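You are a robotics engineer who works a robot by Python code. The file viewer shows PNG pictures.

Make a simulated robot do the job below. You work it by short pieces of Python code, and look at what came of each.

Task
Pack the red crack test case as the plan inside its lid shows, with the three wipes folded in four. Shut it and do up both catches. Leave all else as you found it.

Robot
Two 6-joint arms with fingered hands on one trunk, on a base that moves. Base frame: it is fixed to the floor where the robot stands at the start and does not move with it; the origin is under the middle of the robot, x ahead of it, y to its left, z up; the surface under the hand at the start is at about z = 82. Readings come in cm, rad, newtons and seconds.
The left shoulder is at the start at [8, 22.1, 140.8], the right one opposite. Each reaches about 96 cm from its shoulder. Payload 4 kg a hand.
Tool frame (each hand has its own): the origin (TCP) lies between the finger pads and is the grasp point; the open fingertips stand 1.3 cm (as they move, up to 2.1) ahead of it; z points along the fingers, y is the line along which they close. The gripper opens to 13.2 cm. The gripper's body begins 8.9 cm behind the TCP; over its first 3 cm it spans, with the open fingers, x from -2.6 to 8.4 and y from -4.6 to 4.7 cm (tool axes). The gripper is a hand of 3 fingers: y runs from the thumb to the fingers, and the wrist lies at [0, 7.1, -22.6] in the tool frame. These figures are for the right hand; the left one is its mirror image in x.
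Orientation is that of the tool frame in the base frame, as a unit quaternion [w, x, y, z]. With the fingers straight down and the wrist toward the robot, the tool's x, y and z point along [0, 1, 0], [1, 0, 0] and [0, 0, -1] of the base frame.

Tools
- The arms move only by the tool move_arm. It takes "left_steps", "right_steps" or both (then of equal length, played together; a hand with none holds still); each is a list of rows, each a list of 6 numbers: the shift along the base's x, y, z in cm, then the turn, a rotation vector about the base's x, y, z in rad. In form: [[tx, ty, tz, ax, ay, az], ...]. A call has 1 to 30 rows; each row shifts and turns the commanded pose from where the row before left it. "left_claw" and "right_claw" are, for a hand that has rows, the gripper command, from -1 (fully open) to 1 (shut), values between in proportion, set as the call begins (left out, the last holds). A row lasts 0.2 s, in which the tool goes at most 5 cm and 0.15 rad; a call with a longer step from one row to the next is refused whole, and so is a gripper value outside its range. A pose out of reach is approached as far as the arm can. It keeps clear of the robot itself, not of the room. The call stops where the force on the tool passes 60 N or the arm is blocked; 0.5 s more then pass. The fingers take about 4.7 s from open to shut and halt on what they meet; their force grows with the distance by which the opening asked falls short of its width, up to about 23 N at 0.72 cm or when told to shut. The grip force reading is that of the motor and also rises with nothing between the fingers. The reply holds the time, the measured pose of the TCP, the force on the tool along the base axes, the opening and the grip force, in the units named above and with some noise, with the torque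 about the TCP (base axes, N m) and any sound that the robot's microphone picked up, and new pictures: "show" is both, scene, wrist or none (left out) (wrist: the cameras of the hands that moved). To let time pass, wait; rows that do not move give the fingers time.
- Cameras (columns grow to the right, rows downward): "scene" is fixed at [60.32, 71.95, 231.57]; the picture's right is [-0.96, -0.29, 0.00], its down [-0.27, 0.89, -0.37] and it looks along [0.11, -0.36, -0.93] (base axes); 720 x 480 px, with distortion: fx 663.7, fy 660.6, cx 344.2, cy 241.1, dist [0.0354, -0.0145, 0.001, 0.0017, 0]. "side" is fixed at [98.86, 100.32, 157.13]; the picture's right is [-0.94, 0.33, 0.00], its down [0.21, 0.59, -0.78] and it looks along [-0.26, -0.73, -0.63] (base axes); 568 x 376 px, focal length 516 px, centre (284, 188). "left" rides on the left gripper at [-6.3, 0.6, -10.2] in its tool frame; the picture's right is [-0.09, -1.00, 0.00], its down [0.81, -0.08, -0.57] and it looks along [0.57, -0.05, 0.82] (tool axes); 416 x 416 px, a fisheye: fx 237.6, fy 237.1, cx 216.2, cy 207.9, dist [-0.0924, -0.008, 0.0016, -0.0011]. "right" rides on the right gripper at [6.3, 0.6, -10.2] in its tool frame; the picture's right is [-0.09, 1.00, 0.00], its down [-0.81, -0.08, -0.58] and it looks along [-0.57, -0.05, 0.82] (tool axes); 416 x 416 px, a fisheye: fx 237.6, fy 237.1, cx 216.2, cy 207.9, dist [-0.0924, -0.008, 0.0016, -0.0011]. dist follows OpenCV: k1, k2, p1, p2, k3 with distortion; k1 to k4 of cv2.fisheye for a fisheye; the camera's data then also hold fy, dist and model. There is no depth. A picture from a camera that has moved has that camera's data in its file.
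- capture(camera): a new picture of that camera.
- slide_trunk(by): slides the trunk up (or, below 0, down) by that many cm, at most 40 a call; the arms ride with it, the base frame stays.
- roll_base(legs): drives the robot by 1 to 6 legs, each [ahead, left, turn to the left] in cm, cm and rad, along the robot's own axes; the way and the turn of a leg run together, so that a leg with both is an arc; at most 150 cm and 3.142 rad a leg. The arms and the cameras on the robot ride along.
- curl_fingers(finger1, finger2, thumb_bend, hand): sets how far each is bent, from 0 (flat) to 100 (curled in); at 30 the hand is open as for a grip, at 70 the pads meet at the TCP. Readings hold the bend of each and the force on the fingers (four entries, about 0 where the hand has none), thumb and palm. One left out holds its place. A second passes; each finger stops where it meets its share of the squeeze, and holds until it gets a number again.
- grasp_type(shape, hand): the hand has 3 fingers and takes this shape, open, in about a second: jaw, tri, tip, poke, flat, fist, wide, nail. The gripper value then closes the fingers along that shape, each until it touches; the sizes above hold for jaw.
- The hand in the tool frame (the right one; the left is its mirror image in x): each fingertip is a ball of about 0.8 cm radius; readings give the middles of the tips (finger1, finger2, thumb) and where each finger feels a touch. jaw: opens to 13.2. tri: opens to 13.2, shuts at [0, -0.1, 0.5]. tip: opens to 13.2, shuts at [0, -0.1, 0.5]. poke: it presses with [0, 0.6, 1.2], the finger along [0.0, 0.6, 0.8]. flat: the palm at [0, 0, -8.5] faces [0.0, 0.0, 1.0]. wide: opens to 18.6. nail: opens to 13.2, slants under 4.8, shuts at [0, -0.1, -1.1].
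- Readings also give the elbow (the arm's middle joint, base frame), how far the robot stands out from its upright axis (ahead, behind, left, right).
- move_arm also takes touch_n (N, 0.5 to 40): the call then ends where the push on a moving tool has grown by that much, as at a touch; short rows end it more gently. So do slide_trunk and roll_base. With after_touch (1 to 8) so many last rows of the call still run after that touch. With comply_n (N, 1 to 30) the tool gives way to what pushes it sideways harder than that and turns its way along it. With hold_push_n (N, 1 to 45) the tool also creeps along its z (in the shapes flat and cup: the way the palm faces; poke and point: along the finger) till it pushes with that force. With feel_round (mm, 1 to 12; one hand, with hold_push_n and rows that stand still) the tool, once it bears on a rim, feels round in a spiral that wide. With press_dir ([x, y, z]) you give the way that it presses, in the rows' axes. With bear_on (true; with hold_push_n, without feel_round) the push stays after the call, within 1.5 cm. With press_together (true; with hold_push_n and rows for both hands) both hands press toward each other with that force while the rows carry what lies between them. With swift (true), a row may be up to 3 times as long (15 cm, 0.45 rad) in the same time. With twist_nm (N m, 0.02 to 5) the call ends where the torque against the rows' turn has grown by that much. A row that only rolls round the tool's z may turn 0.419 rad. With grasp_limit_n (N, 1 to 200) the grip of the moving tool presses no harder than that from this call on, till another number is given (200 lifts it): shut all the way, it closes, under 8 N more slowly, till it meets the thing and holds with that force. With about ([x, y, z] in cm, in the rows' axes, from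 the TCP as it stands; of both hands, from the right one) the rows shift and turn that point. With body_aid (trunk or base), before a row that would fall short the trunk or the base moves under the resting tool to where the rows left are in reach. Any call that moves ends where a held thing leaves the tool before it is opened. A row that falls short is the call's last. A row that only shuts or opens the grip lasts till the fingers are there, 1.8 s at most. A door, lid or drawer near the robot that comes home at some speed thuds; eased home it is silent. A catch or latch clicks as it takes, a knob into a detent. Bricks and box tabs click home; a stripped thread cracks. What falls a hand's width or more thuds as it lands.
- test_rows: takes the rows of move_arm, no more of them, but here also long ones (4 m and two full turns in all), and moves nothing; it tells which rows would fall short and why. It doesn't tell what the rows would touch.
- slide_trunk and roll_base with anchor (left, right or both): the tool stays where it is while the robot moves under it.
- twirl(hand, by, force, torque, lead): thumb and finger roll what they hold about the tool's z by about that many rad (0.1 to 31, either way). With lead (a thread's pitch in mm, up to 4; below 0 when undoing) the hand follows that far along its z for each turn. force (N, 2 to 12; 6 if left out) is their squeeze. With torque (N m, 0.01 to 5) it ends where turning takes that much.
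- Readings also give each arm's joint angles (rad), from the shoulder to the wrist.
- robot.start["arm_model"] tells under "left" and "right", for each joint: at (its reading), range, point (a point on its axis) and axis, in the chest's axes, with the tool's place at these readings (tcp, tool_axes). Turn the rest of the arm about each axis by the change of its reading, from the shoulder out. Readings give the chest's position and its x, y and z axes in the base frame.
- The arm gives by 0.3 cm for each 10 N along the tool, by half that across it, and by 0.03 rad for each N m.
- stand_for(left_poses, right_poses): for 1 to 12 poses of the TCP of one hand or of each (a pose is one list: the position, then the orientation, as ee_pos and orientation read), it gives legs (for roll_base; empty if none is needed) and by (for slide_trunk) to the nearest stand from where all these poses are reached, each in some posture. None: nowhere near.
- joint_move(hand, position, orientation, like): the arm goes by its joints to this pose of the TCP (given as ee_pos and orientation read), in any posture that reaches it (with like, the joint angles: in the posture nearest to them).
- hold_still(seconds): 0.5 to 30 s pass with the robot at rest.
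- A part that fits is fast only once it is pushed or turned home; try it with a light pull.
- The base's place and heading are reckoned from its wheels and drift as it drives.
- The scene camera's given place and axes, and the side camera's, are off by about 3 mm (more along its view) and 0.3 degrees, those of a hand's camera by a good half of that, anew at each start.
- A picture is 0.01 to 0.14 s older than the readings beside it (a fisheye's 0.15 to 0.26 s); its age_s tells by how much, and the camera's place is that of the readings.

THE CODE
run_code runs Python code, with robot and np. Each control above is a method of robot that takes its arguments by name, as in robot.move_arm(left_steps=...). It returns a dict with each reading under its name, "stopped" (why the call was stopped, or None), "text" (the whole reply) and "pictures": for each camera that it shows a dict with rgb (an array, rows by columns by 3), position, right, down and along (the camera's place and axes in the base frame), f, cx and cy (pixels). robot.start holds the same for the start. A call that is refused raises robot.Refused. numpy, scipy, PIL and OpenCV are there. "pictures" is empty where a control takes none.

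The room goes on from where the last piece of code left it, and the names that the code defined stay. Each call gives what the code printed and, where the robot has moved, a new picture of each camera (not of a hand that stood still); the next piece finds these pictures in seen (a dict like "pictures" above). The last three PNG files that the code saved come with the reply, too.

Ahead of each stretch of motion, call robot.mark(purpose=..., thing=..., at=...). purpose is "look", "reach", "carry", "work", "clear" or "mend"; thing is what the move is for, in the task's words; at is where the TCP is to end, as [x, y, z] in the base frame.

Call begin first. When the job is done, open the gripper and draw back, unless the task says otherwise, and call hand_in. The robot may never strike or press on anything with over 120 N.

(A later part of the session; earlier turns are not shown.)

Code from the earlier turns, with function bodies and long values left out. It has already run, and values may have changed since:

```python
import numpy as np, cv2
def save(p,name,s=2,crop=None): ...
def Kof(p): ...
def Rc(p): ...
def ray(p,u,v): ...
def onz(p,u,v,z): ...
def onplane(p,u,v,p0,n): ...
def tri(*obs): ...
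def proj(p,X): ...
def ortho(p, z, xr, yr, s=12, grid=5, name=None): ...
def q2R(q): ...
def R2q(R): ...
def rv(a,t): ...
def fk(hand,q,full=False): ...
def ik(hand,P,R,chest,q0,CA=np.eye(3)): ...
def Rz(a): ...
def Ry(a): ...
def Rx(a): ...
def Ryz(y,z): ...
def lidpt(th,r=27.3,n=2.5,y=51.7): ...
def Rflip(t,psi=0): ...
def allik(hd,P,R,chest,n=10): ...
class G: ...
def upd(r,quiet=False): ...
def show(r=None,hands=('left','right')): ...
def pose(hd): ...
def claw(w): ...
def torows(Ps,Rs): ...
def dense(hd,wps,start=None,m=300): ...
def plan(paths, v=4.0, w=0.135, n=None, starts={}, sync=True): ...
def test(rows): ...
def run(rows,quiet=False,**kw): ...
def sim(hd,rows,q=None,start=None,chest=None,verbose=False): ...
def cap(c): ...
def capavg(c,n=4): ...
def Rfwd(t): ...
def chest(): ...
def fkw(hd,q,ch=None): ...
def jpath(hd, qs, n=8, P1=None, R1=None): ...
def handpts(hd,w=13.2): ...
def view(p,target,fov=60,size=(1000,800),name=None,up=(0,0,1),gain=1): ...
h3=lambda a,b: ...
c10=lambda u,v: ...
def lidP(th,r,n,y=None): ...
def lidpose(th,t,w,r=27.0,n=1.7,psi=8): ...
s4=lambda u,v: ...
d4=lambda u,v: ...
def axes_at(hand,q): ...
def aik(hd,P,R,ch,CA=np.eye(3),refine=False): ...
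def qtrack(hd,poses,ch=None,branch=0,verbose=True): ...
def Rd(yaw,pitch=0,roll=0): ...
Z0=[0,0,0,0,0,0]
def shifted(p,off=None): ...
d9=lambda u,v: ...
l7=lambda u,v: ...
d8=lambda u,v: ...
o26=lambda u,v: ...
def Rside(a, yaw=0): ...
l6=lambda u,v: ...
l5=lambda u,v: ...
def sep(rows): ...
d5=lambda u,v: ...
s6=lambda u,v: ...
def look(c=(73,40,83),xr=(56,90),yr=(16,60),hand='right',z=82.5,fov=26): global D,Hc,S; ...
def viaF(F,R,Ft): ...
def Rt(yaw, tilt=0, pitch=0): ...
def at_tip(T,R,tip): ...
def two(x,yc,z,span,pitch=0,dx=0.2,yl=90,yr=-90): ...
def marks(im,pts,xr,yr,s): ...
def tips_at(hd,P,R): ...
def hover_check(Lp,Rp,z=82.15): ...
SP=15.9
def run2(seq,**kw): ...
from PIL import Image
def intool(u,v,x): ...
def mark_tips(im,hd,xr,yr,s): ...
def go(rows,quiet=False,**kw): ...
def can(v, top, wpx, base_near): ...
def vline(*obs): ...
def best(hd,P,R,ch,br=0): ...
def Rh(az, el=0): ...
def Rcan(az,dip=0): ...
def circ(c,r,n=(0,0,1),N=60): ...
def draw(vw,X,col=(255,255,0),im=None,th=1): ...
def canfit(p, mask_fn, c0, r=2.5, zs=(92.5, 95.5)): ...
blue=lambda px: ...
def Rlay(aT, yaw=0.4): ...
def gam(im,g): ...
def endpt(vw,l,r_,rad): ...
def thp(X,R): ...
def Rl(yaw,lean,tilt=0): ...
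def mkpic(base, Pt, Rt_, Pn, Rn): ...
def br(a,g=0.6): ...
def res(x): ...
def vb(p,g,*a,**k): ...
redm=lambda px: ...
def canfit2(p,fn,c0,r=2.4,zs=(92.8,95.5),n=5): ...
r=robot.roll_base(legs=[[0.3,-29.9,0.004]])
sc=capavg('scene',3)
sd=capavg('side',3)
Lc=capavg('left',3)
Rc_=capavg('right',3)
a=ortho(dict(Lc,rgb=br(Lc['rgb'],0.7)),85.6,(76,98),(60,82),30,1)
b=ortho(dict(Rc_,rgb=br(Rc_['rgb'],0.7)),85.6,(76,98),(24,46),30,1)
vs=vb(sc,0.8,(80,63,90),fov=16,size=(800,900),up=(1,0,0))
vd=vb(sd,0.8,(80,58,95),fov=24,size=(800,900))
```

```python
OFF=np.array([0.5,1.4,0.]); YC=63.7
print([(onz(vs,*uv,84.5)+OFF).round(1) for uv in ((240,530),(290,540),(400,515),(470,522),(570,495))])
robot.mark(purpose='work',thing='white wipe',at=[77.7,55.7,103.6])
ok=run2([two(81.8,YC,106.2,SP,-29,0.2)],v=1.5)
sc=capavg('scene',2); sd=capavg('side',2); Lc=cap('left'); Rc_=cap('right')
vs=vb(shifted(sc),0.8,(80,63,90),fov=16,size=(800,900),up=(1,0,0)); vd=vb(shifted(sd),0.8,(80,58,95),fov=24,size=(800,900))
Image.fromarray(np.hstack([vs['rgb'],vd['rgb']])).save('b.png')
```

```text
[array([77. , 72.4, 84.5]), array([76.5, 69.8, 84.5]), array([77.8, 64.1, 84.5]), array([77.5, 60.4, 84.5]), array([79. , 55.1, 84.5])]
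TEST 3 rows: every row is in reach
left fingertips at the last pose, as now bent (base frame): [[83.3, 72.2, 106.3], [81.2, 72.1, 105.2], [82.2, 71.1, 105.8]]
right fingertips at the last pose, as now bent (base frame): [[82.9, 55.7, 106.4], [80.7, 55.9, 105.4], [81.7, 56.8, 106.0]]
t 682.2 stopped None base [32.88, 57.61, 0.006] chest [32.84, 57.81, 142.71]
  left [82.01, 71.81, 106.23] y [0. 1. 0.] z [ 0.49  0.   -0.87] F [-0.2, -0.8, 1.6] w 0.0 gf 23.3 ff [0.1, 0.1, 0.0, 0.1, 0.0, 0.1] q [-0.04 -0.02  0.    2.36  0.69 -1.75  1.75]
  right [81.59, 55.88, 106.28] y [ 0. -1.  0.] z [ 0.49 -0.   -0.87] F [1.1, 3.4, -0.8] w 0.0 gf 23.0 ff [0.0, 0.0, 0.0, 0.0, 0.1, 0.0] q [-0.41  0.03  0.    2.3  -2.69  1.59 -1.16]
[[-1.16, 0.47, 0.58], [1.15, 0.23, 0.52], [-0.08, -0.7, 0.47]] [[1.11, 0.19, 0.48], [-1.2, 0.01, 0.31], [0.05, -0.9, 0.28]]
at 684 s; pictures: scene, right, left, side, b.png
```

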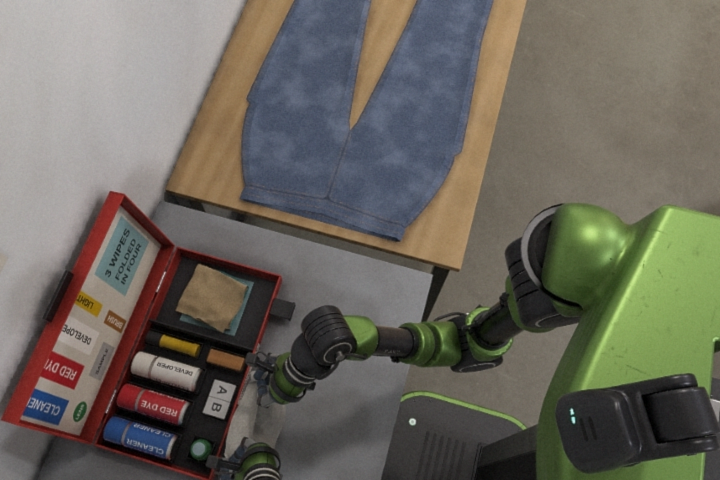

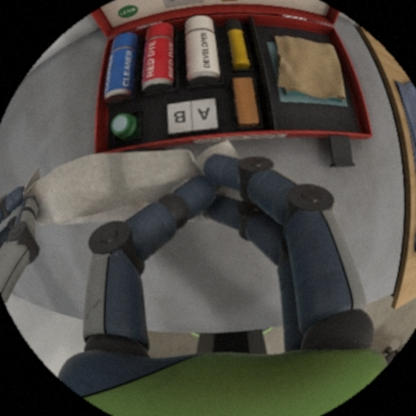

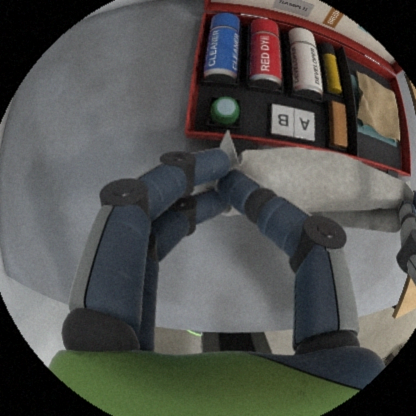

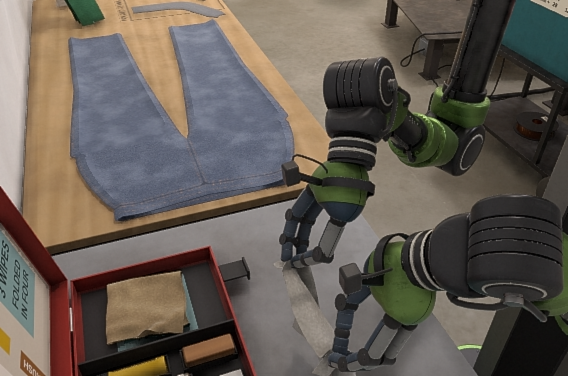

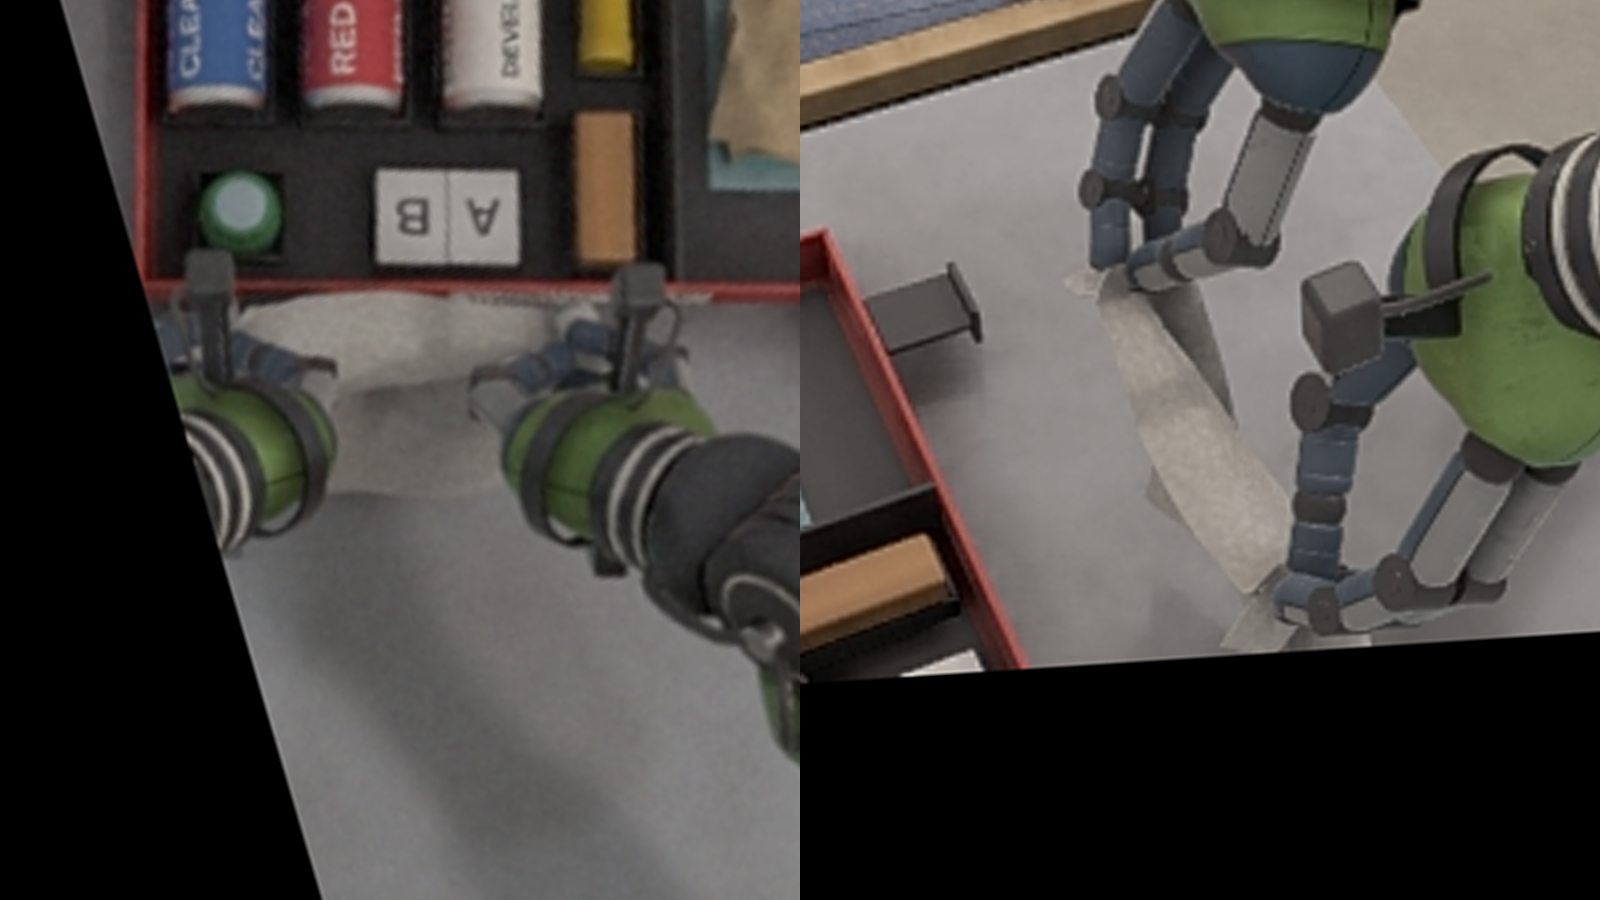

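```python
robot.mark(purpose='work',thing='white wipe',at=[66.2,55.7,93.2])
ok=run2([two(77.9,YC,103.6,SP,-28),two(71.9,YC,98.7,SP,-18),two(66.4,YC,93.2,SP,-7)],v=1.8)
sc=capavg('scene',2); Lc=capavg('left',2); Rc_=capavg('right',2)
a=ortho(dict(Lc,rgb=br(Lc['rgb'],0.8)),82.1,(58,84),(48,80),24,2); b=ortho(dict(Rc_,rgb=br(Rc_['rgb'],0.8)),82.1,(58,84),(48,80),24,2)
Image.fromarray(np.hstack([np.array(a),np.array(b)])).save('a.png')
ortho(dict(shifted(sc),rgb=br(sc['rgb'],0.8)),82.1,(56,86),(46,80),24,2,'b.png');
```

```text
TEST 13 rows: every row is in reach
left fingertips at the last pose, as now bent (base frame): [[67.8, 72.0, 92.8], [65.4, 71.9, 92.5], [66.6, 70.9, 92.8]]
right fingertips at the last pose, as now bent (base frame): [[67.5, 55.5, 92.8], [65.0, 55.7, 92.7], [66.2, 56.6, 92.8]]
t 687.3 stopped None base [32.88, 57.61, 0.006] chest [32.72, 57.79, 142.71]
  left [66.51, 71.62, 93.22] y [-0.  1.  0.] z [ 0.12  0.   -0.99] F [-0.3, -0.9, 0.8] w 0.0 gf 23.0 ff [0.0, 0.0, 0.1, 0.0, 0.0, 0.0] q [-0.06 -0.37  0.    2.32  0.7  -1.74  1.78]
  right [66.2, 55.73, 93.16] y [ 0. -1. -0.] z [ 0.12  0.   -0.99] F [2.4, 3.7, -0.7] w 0.0 gf 23.3 ff [0.1, 0.0, 0.0, 0.1, 0.0, 0.0] q [-0.51 -0.28  0.    2.26 -2.6   1.5  -1.  ]
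[[-1.16, 0.47, 0.58], [1.17, 0.16, 0.44], [-0.08, -0.7, 0.47]] [[1.11, 0.19, 0.48], [-1.2, 0.01, 0.31], [0.05, -0.9, 0.28]]
at 689 s; pictures: scene, right, left, side, a.png, b.png
```

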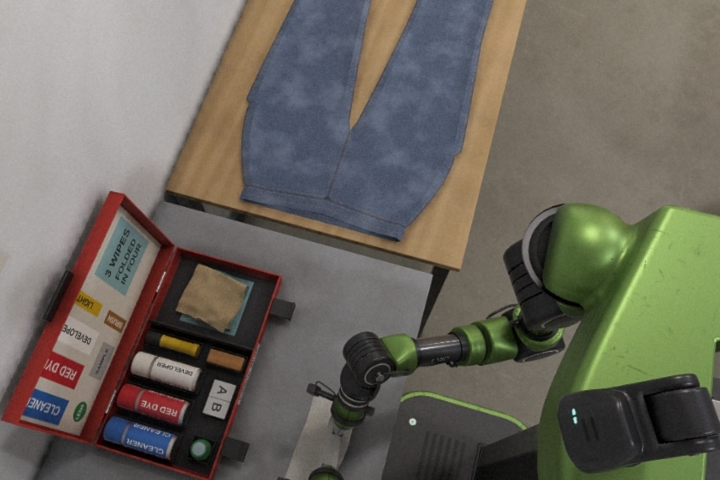

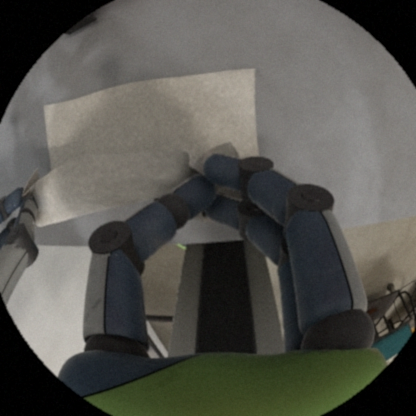

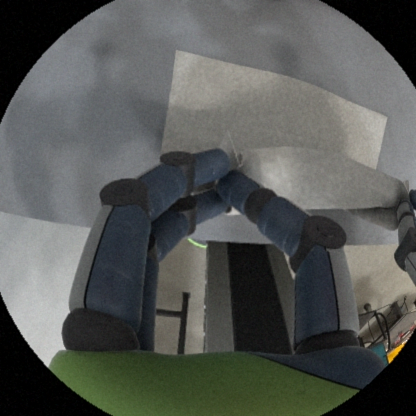

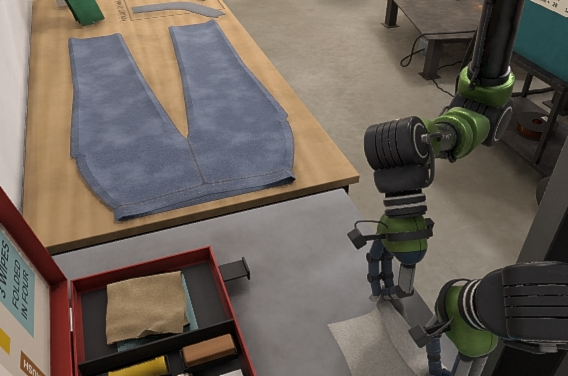

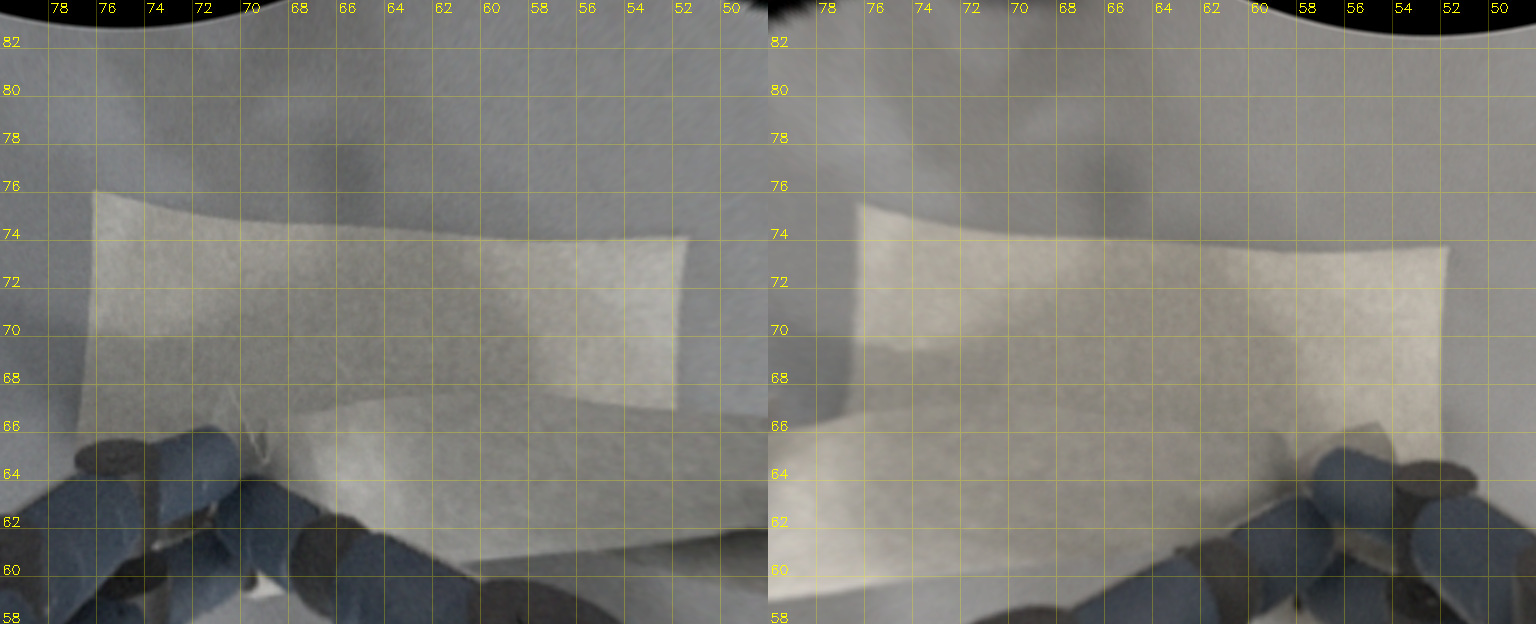

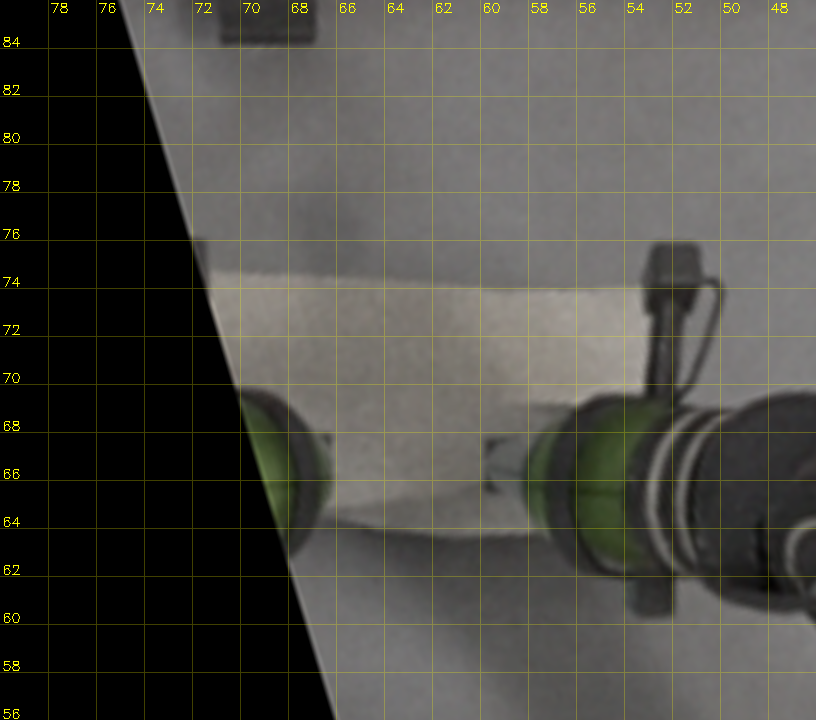

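```python
xf=72.45
robot.mark(purpose='work',thing='white wipe',at=[xf-0.85,55.75,84.2])
ok=run2([two(xf-5.6,YC,92.0,SP,-8,0.35,89,-91),two(xf-2.7,YC,89.6,SP,-10,0.6,87.5,-92.5),two(xf-0.5,YC,86.4,SP,-10,0.75,86.5,-93.5),two(xf-0.1,YC,84.2,SP,-2,0.75,86,-94)],v=1.5)
sc=capavg('scene',2); Lc=capavg('left',2); Rc_=capavg('right',2)
a=ortho(dict(Lc,rgb=br(Lc['rgb'],0.8)),82.3,(58,82),(48,80),24,2); b=ortho(dict(Rc_,rgb=br(Rc_['rgb'],0.8)),82.3,(58,82),(48,80),24,2)
Image.fromarray(np.hstack([np.array(a),np.array(b)])).save('a.png')
sd=capavg('side',2); vb(shifted(sd),0.8,(70,58,84),fov=20,size=(900,700),name='b.png');
```

```text
TEST 12 rows: every row is in reach
left fingertips at the last pose, as now bent (base frame): [[74.4, 71.9, 83.7], [72.0, 71.9, 83.6], [73.1, 70.9, 83.7]]
right fingertips at the last pose, as now bent (base frame): [[72.8, 55.5, 83.7], [70.4, 55.8, 83.8], [71.7, 56.6, 83.9]]
t 692.1 stopped None base [32.88, 57.61, 0.006] chest [32.8, 57.8, 142.71]
  left [73.18, 71.63, 84.23] y [ 0.07  1.   -0.  ] z [ 0.03 -0.   -1.  ] F [-0.6, -0.6, 1.1] w 0.0 gf 22.7 ff [0.1, 0.0, 0.1, 0.0, 0.0, 0.0] q [-0.04 -0.16  0.    1.89  0.71 -1.69  1.63]
  right [71.6, 55.79, 84.17] y [-0.07 -1.    0.  ] z [ 0.03 -0.   -1.  ] F [3.0, 3.9, -0.7] w 0.0 gf 23.5 ff [0.0, 0.0, 0.0, 0.0, 0.1, 0.0] q [-0.41 -0.16  0.    1.89 -2.54  1.37 -1.11]
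[[-1.16, 0.47, 0.58], [1.17, 0.16, 0.44], [-0.08, -0.7, 0.47]] [[1.11, 0.19, 0.48], [-1.2, 0.01, 0.31], [0.05, -0.9, 0.28]]
at 695 s; pictures: scene, right, left, side, a.png, b.png
```

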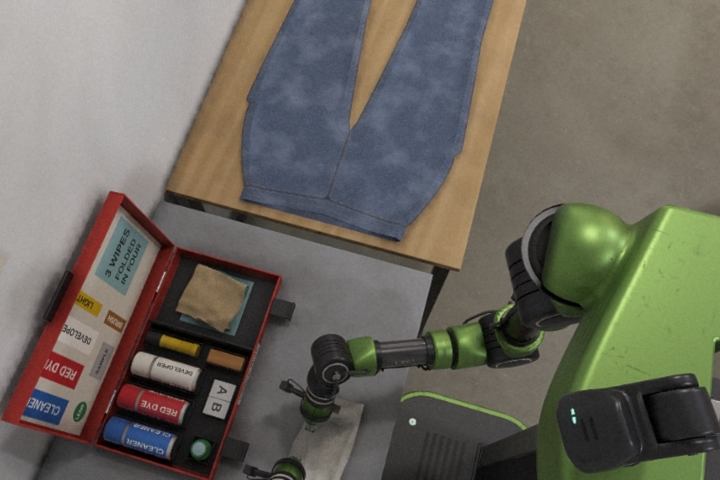

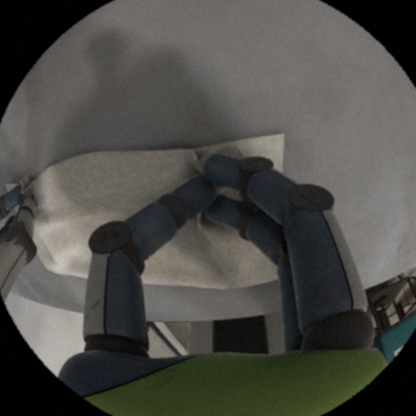

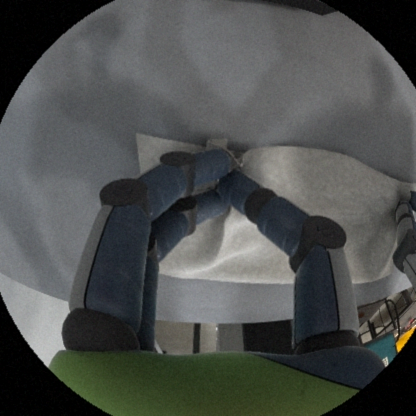

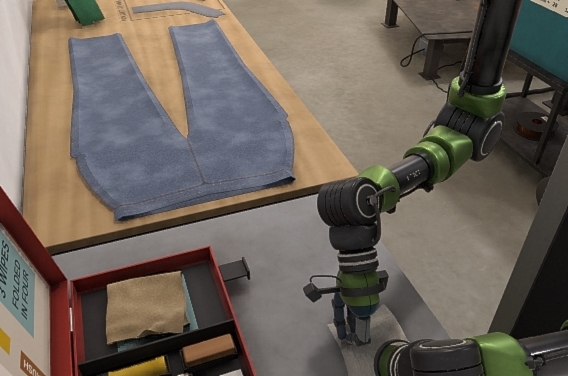

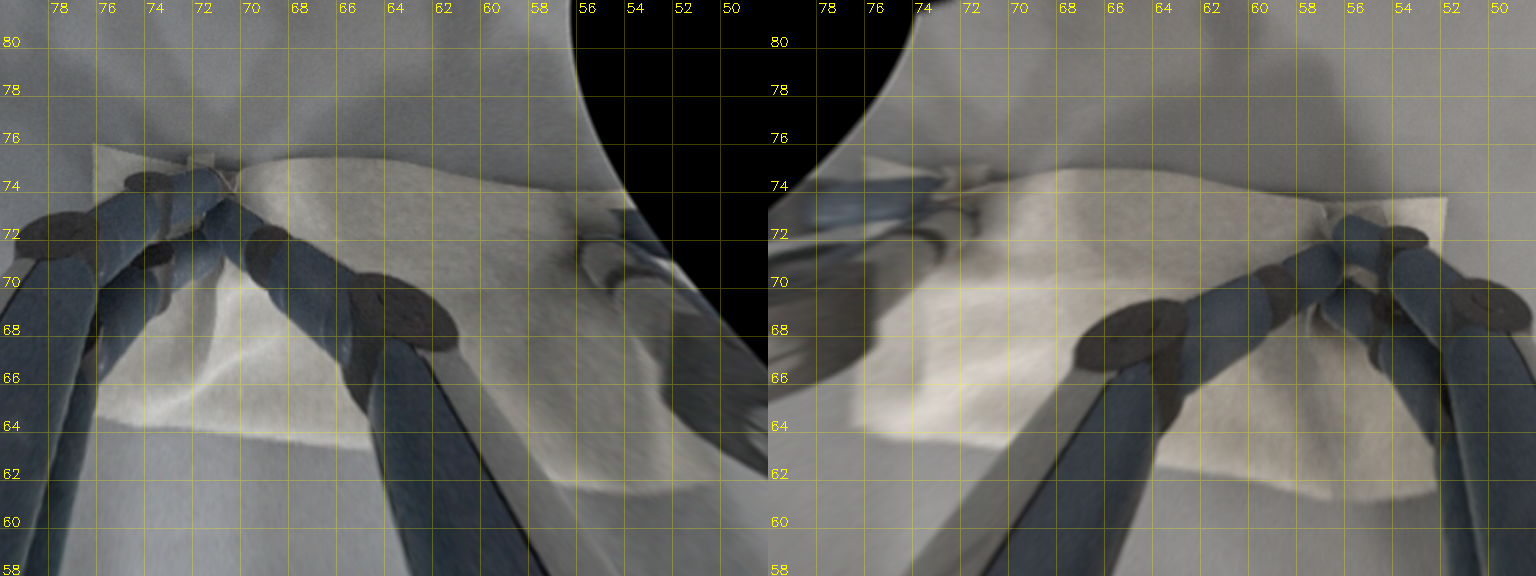

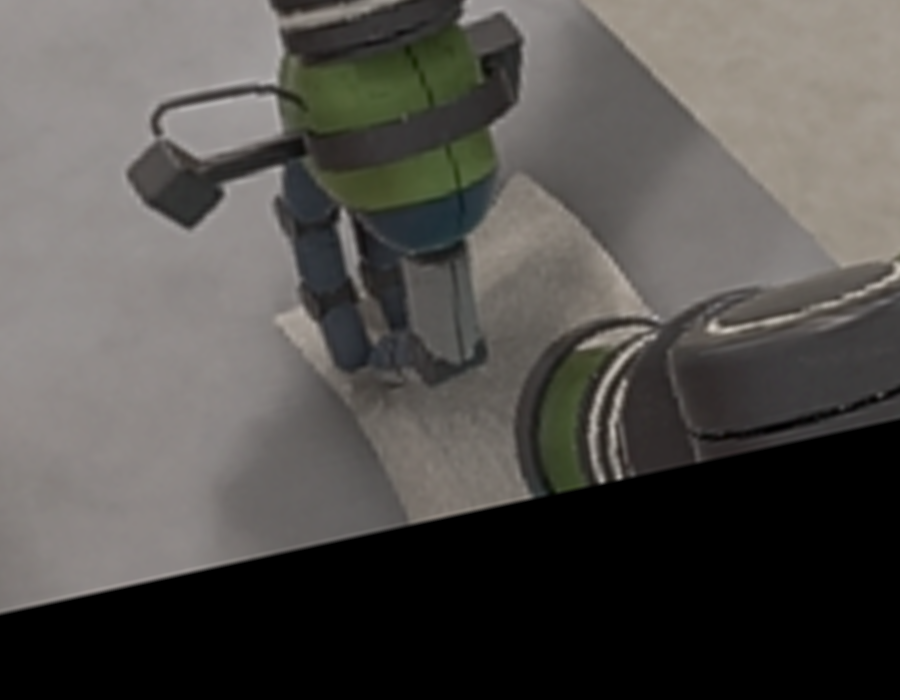

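```python
robot.mark(purpose='clear',thing='white wipe',at=[71.3,54,91])
d=np.array([0.07,1,0])*0.25
r=robot.move_arm(left_steps=[[*d,0,0,0]]*7,right_steps=[[*(-d),0,0,0]]*7,left_claw=claw(4.2),right_claw=claw(4.2)); upd(r)
PL,RLh=pose('left'); PR,RRh=pose('right')
rows=plan({'left':[(PL+[0,0.3,3],RLh),(PL+[0.5,3,8],Rd(88,-3))],'right':[(PR+[0,-0.1,3],RRh),(PR+[-1,1.5,8],Rd(-93,-3))]},v=2.5); go(rows)
sc=capavg('scene',2); Lc=capavg('left',3); Rc_=capavg('right',3)
a=ortho(dict(Lc,rgb=br(Lc['rgb'],0.8)),82.3,(58,80),(48,80),24,2); b=ortho(dict(Rc_,rgb=br(Rc_['rgb'],0.8)),82.3,(58,80),(48,80),24,2)
Image.fromarray(np.hstack([np.array(a),np.array(b)])).save('a.png')
```

```text
t 696.7 stopped None base [32.88, 57.61, 0.006] chest [32.79, 57.8, 142.71]
  left [73.24, 73.39, 84.18] y [ 0.07  1.   -0.  ] z [ 0.03 -0.01 -1.  ] F [0.0, -0.4, 0.6] w 4.21 gf 0.1 ff [0.1, 0.1, 0.1, 0.0, 0.1, 0.0] q [ 0.02 -0.16  0.    1.89  0.71 -1.72  1.58]
  right [71.43, 54.04, 84.22] y [-0.07 -1.    0.  ] z [ 0.03 -0.   -1.  ] F [2.5, 2.5, -1.5] w 4.12 gf 0.0 ff [0.0, 0.0, 0.0, 0.1, 0.0, 0.0] q [-0.36 -0.18  0.    1.91 -2.52  1.4  -1.15]
TEST 5 rows: every row is in reach
left fingertips at the last pose, as now bent (base frame): [[75.1, 79.3, 91.7], [72.7, 79.3, 91.6], [73.7, 73.3, 91.7]]
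right fingertips at the last pose, as now bent (base frame): [[71.5, 52.5, 91.7], [69.1, 52.7, 91.5], [70.7, 58.5, 91.8]]
t 698.3 stopped None base [32.88, 57.61, 0.006] chest [32.81, 57.81, 142.71]
  left [73.84, 76.39, 92.19] y [ 0.04  1.   -0.  ] z [ 0.05 -0.   -1.  ] F [-0.8, -0.1, 0.3] w 4.21 gf 0.0 ff [0.1, 0.0, 0.1, 0.0, 0.0, 0.0] q [ 0.11 -0.12  0.    2.08  0.75 -1.93  1.69]
  right [70.49, 55.5, 92.23] y [-0.06 -1.   -0.01] z [ 0.05  0.   -1.  ] F [2.6, 2.4, -1.1] w 4.12 gf 0.0 ff [0.1, 0.0, 0.0, 0.1, 0.0, 0.0] q [-0.42 -0.16  0.    2.13 -2.55  1.56 -0.99]
at 698 s; pictures: scene, right, left, side, a.png
```

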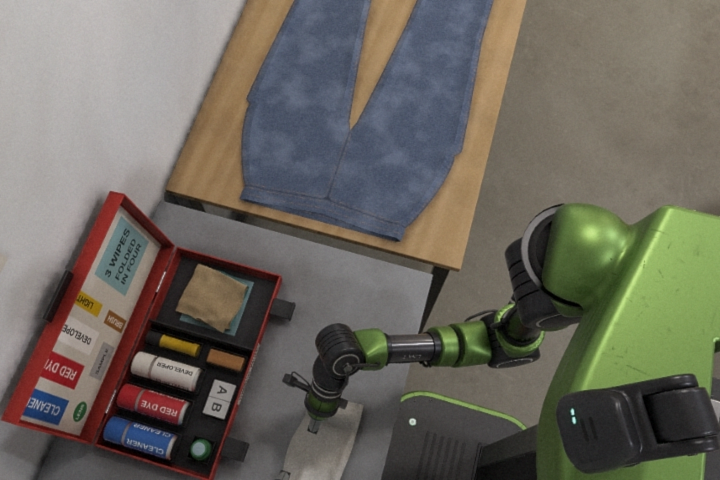

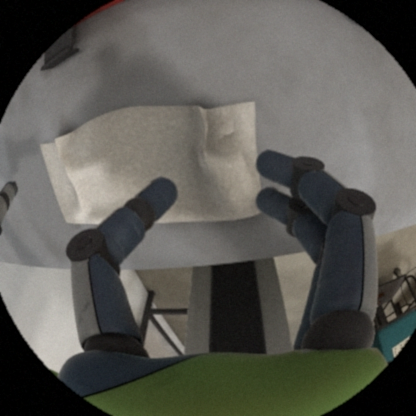

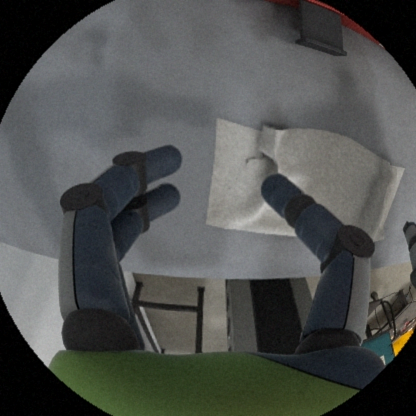

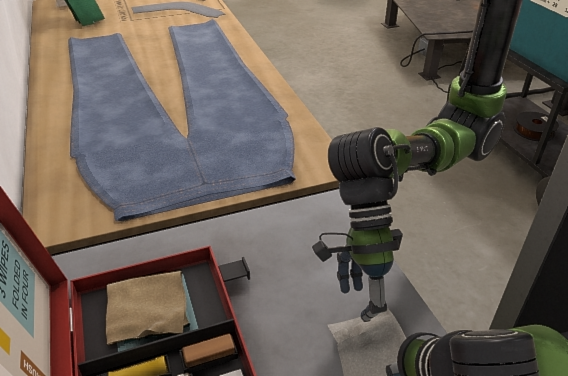

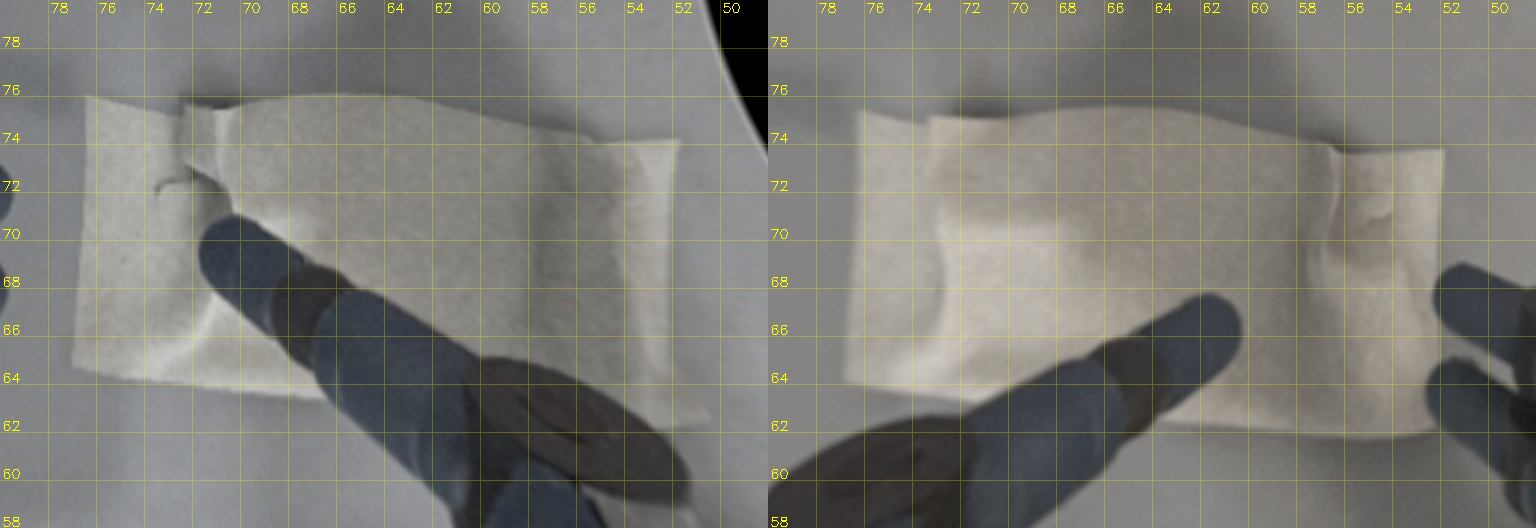

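```python
Lc=capavg('left',8); Rc_=capavg('right',8)
def cs(a,lo=1,hi=99.7):
    a=np.asarray(a).astype(np.float32); l,h_=np.percentile(a,lo),np.percentile(a,hi); return ((a-l)/(h_-l)*255).clip(0,255).astype(np.uint8)
v1=view(Lc,(72,72.5,82.4),fov=36,size=(800,800),up=(1,0,0)); v2=view(Rc_,(70.5,55,82.4),fov=36,size=(800,800),up=(1,0,0))
Image.fromarray(np.hstack([cs(v1['rgb']),cs(v2['rgb'])])).save('a.png')
v3=view(Rc_,(71,72.5,82.4),fov=26,size=(800,800)); v4=view(Lc,(69,55,82.4),fov=24,size=(800,800))
Image.fromarray(np.hstack([cs(v3['rgb']),cs(v4['rgb'])])).save('b.png')
```

```text
at 698 s; pictures: a.png, b.png
```

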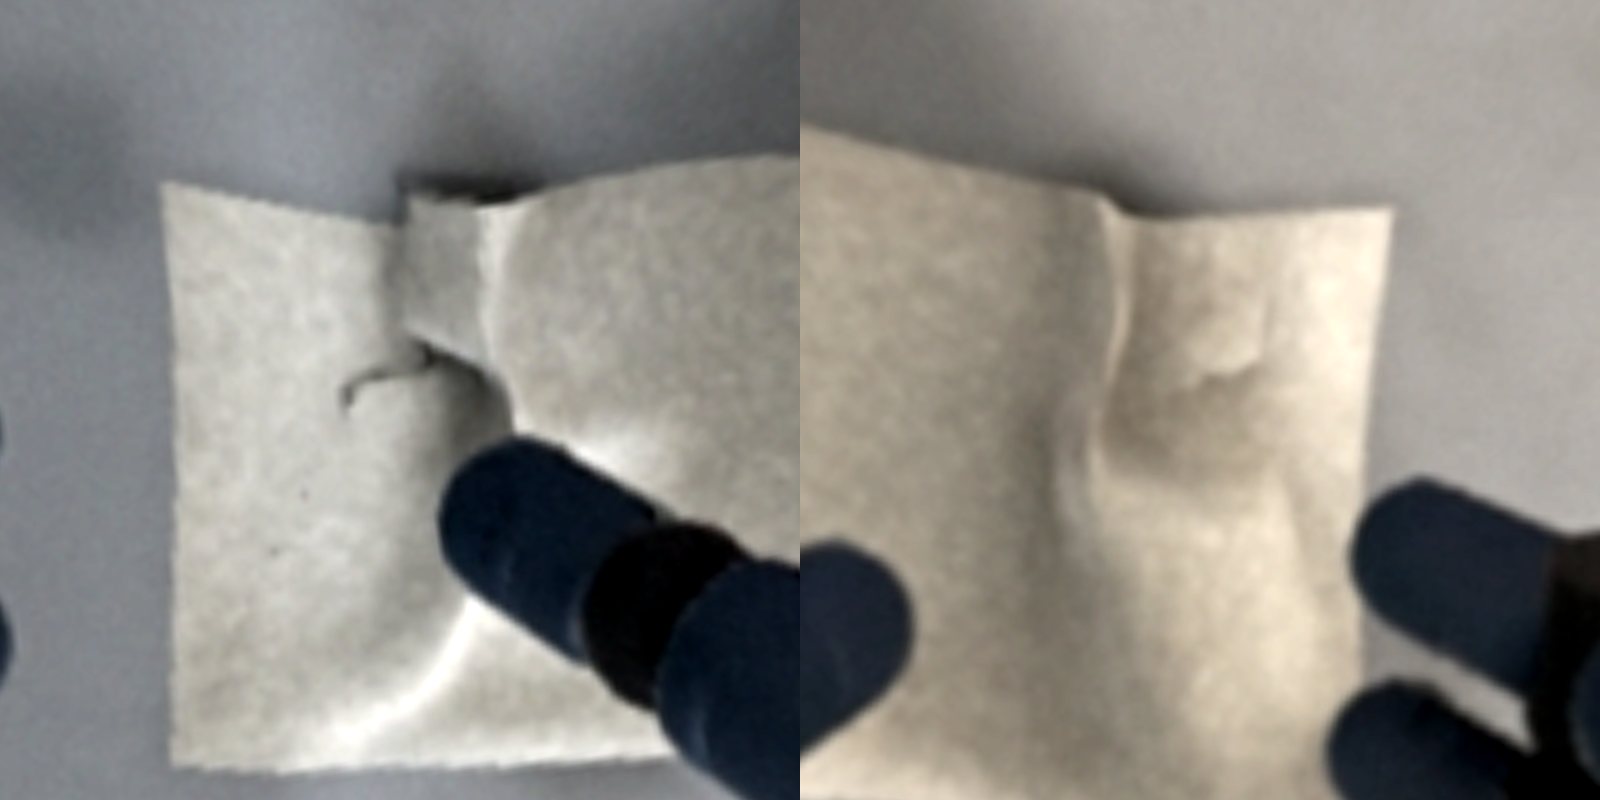

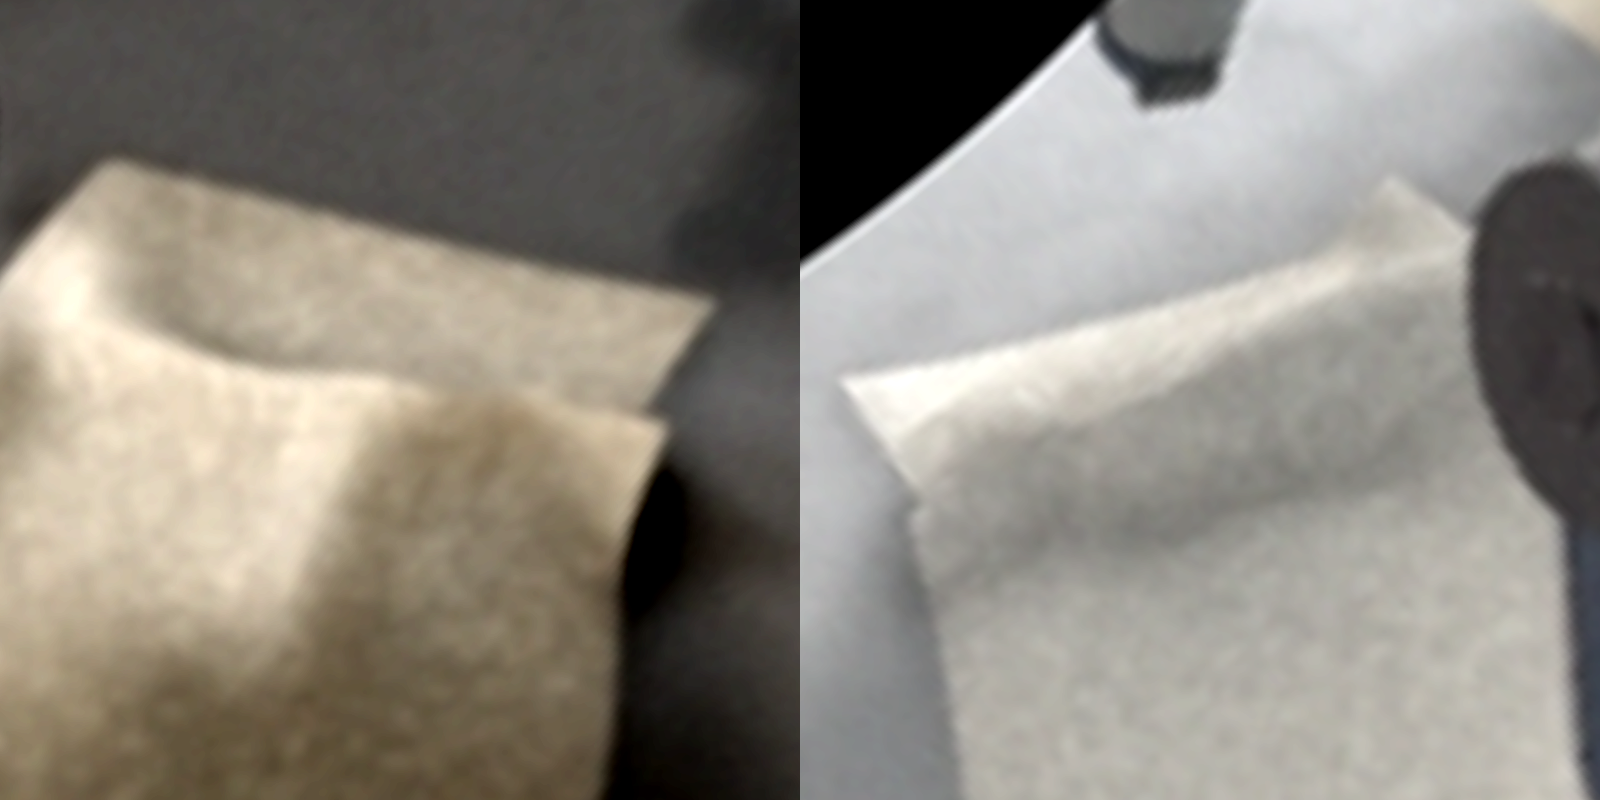

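```python
fb=np.array([0,2.78,0.68])
def fp(X,R): return (np.array(X,float)-R@fb,R)
RLs=Rt(99,14,0); RRs=Rt(-95,14,0)
Lp=fp((70.8,73.25,83.7),RLs); Rp_=fp((71.2,54.7,83.7),RRs)
print(best('left',Lp[0],RLs,chest()[0]),best('right',Rp_[0],RRs,chest()[0],1))
seq=[(fp((71.2,75.0,87),RLs),fp((71.0,53.9,87),RRs)),(fp((70.8,73.5,84.9),RLs),fp((71.2,54.6,84.9),RRs)),(Lp,Rp_)]
rows=plan({'left':[s[0] for s in seq],'right':[s[1] for s in seq]},v=2.0,w=0.1); test(rows)
hover_check(Lp,Rp_,82.4)
```

```text
0.42(j5) j0 0.11 j1 -0.24 j3 1.91 j5 -1.59  0.60(j4) j0 -0.30 j1 -0.18 j3 1.86 j5 1.33
TEST 9 rows: every row is in reach
left fingertips at the last pose, as now bent (base frame): [[71.9, 73.6, 83.8], [69.6, 73.2, 83.8], [71.7, 67.7, 85.3]]
right fingertips at the last pose, as now bent (base frame): [[72.4, 54.4, 83.8], [70.0, 54.6, 83.7], [71.6, 60.2, 85.3]]
at 698 s; pictures: scene, side, a.png
```

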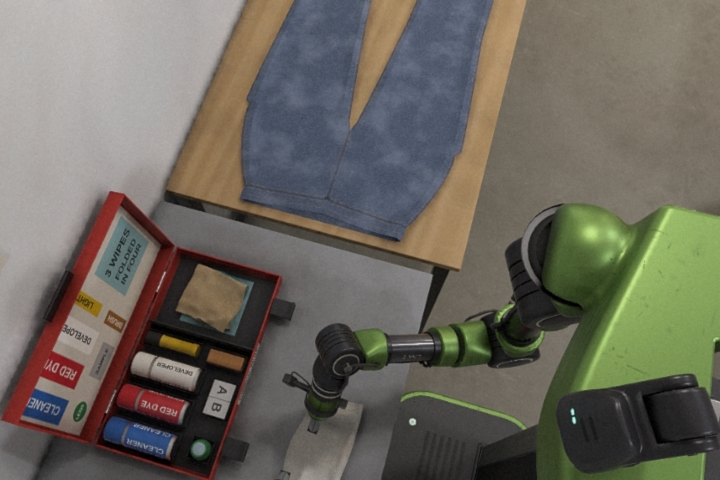

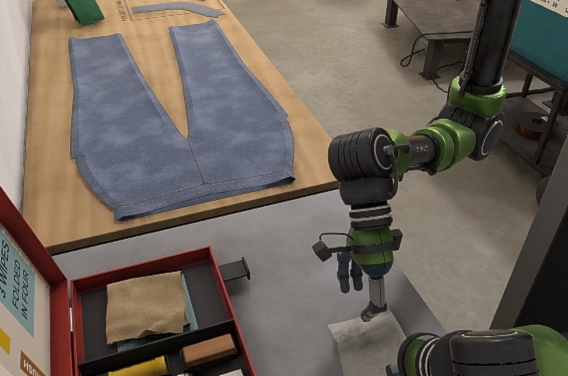

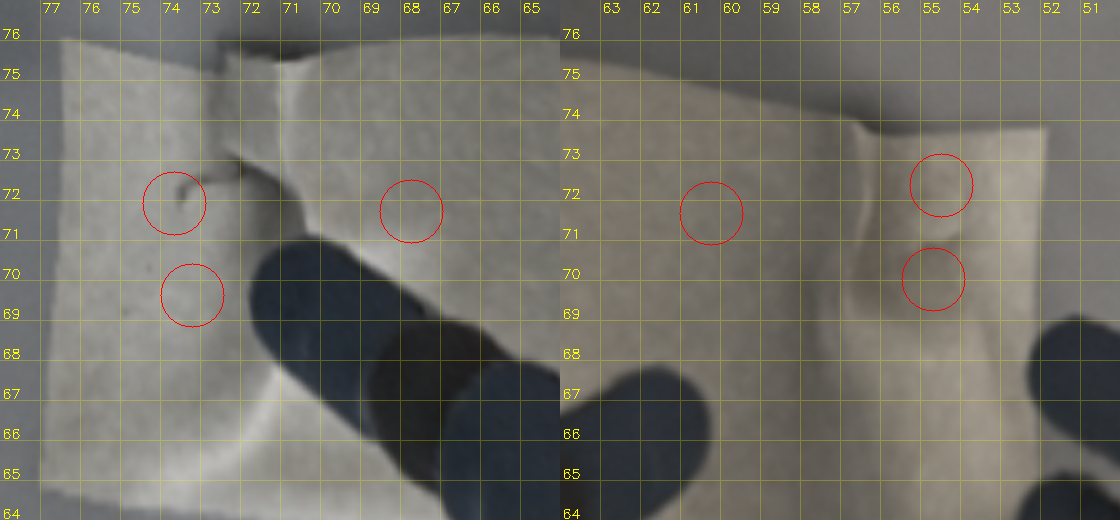

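```python
RLs=Rt(83,14,0); RRs=Rt(-92,14,0)
Lp=fp((70.7,73.0,83.6),RLs); Rp_=fp((71.2,54.85,83.6),RRs)
seq=[(fp((71.2,74.8,87),RLs),fp((71.0,54.0,87),RRs)),(fp((70.7,73.3,84.8),RLs),fp((71.2,54.7,84.8),RRs)),(Lp,Rp_)]
robot.mark(purpose='work',thing='white wipe',at=list(fp((71.0,52.3,83.2),RRs)[0].round(1)))
if run2(seq,v=2.0):
    r=robot.move_arm(left_steps=[Z0]*3,right_steps=[Z0]*3,hold_push_n=2,press_dir=[0,0,-1]); upd(r)
    Lc=cap('left'); Rc_=cap('right')
    Image.fromarray(br(np.hstack([cv2.resize(p['rgb'][90:300,90:340],None,fx=3.2,fy=3.2,interpolation=cv2.INTER_CUBIC) for p in (Lc,Rc_)]),0.8)).save('a.png')
```

```text
TEST 8 rows: every row is in reach
left fingertips at the last pose, as now bent (base frame): [[71.9, 73.0, 83.7], [69.5, 73.3, 83.7], [70.0, 67.4, 85.2]]
right fingertips at the last pose, as now bent (base frame): [[72.4, 54.6, 83.7], [70.0, 54.7, 83.6], [71.4, 60.4, 85.2]]
t 700.5 stopped None base [32.88, 57.61, 0.006] chest [32.79, 57.8, 142.71]
  left [70.31, 70.51, 84.92] y [ 0.12  0.96 -0.24] z [-0.03 -0.24 -0.97] F [-1.0, -0.7, 1.4] w 4.21 gf 0.0 ff [0.1, 0.0, 0.0, 0.1, 0.0, 0.1] q [ 0.09 -0.18  0.    1.87  0.95 -1.8   1.54]
  right [71.2, 57.38, 84.88] y [-0.03 -0.97 -0.24] z [ 0.01  0.24 -0.97] F [2.2, 2.8, -0.5] w 4.12 gf 0.0 ff [0.0, 0.1, 0.0, 0.1, 0.1, 0.0] q [-0.3  -0.18  0.    1.86 -2.25  1.37 -1.28]
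[[-1.16, 2.93, 0.46], [1.18, 2.86, 0.49], [-0.04, -3.08, 0.37]] [[1.17, 2.88, 0.48], [-1.19, 2.91, 0.6], [-0.02, -2.99, 0.43]]
t 701.5 stopped None base [32.88, 57.61, 0.006] chest [32.79, 57.8, 142.71]
  left [70.3, 70.5, 84.92] y [ 0.12  0.96 -0.24] z [-0.03 -0.24 -0.97] F [-1.0, -0.7, 1.5] w 4.21 gf 0.1 ff [0.0, 0.0, 0.0, 0.0, 0.1, 0.0] q [ 0.09 -0.19  0.    1.87  0.95 -1.8   1.54]
  right [71.21, 57.33, 84.67] y [-0.04 -0.97 -0.24] z [ 0.01  0.24 -0.97] F [2.6, 2.8, -0.5] w 4.12 gf 0.0 ff [0.1, 0.0, 0.1, 0.1, 0.1, 0.0] q [-0.3  -0.18  0.    1.86 -2.25  1.36 -1.29]
at 701 s; pictures: scene, right, left, side, a.png
```

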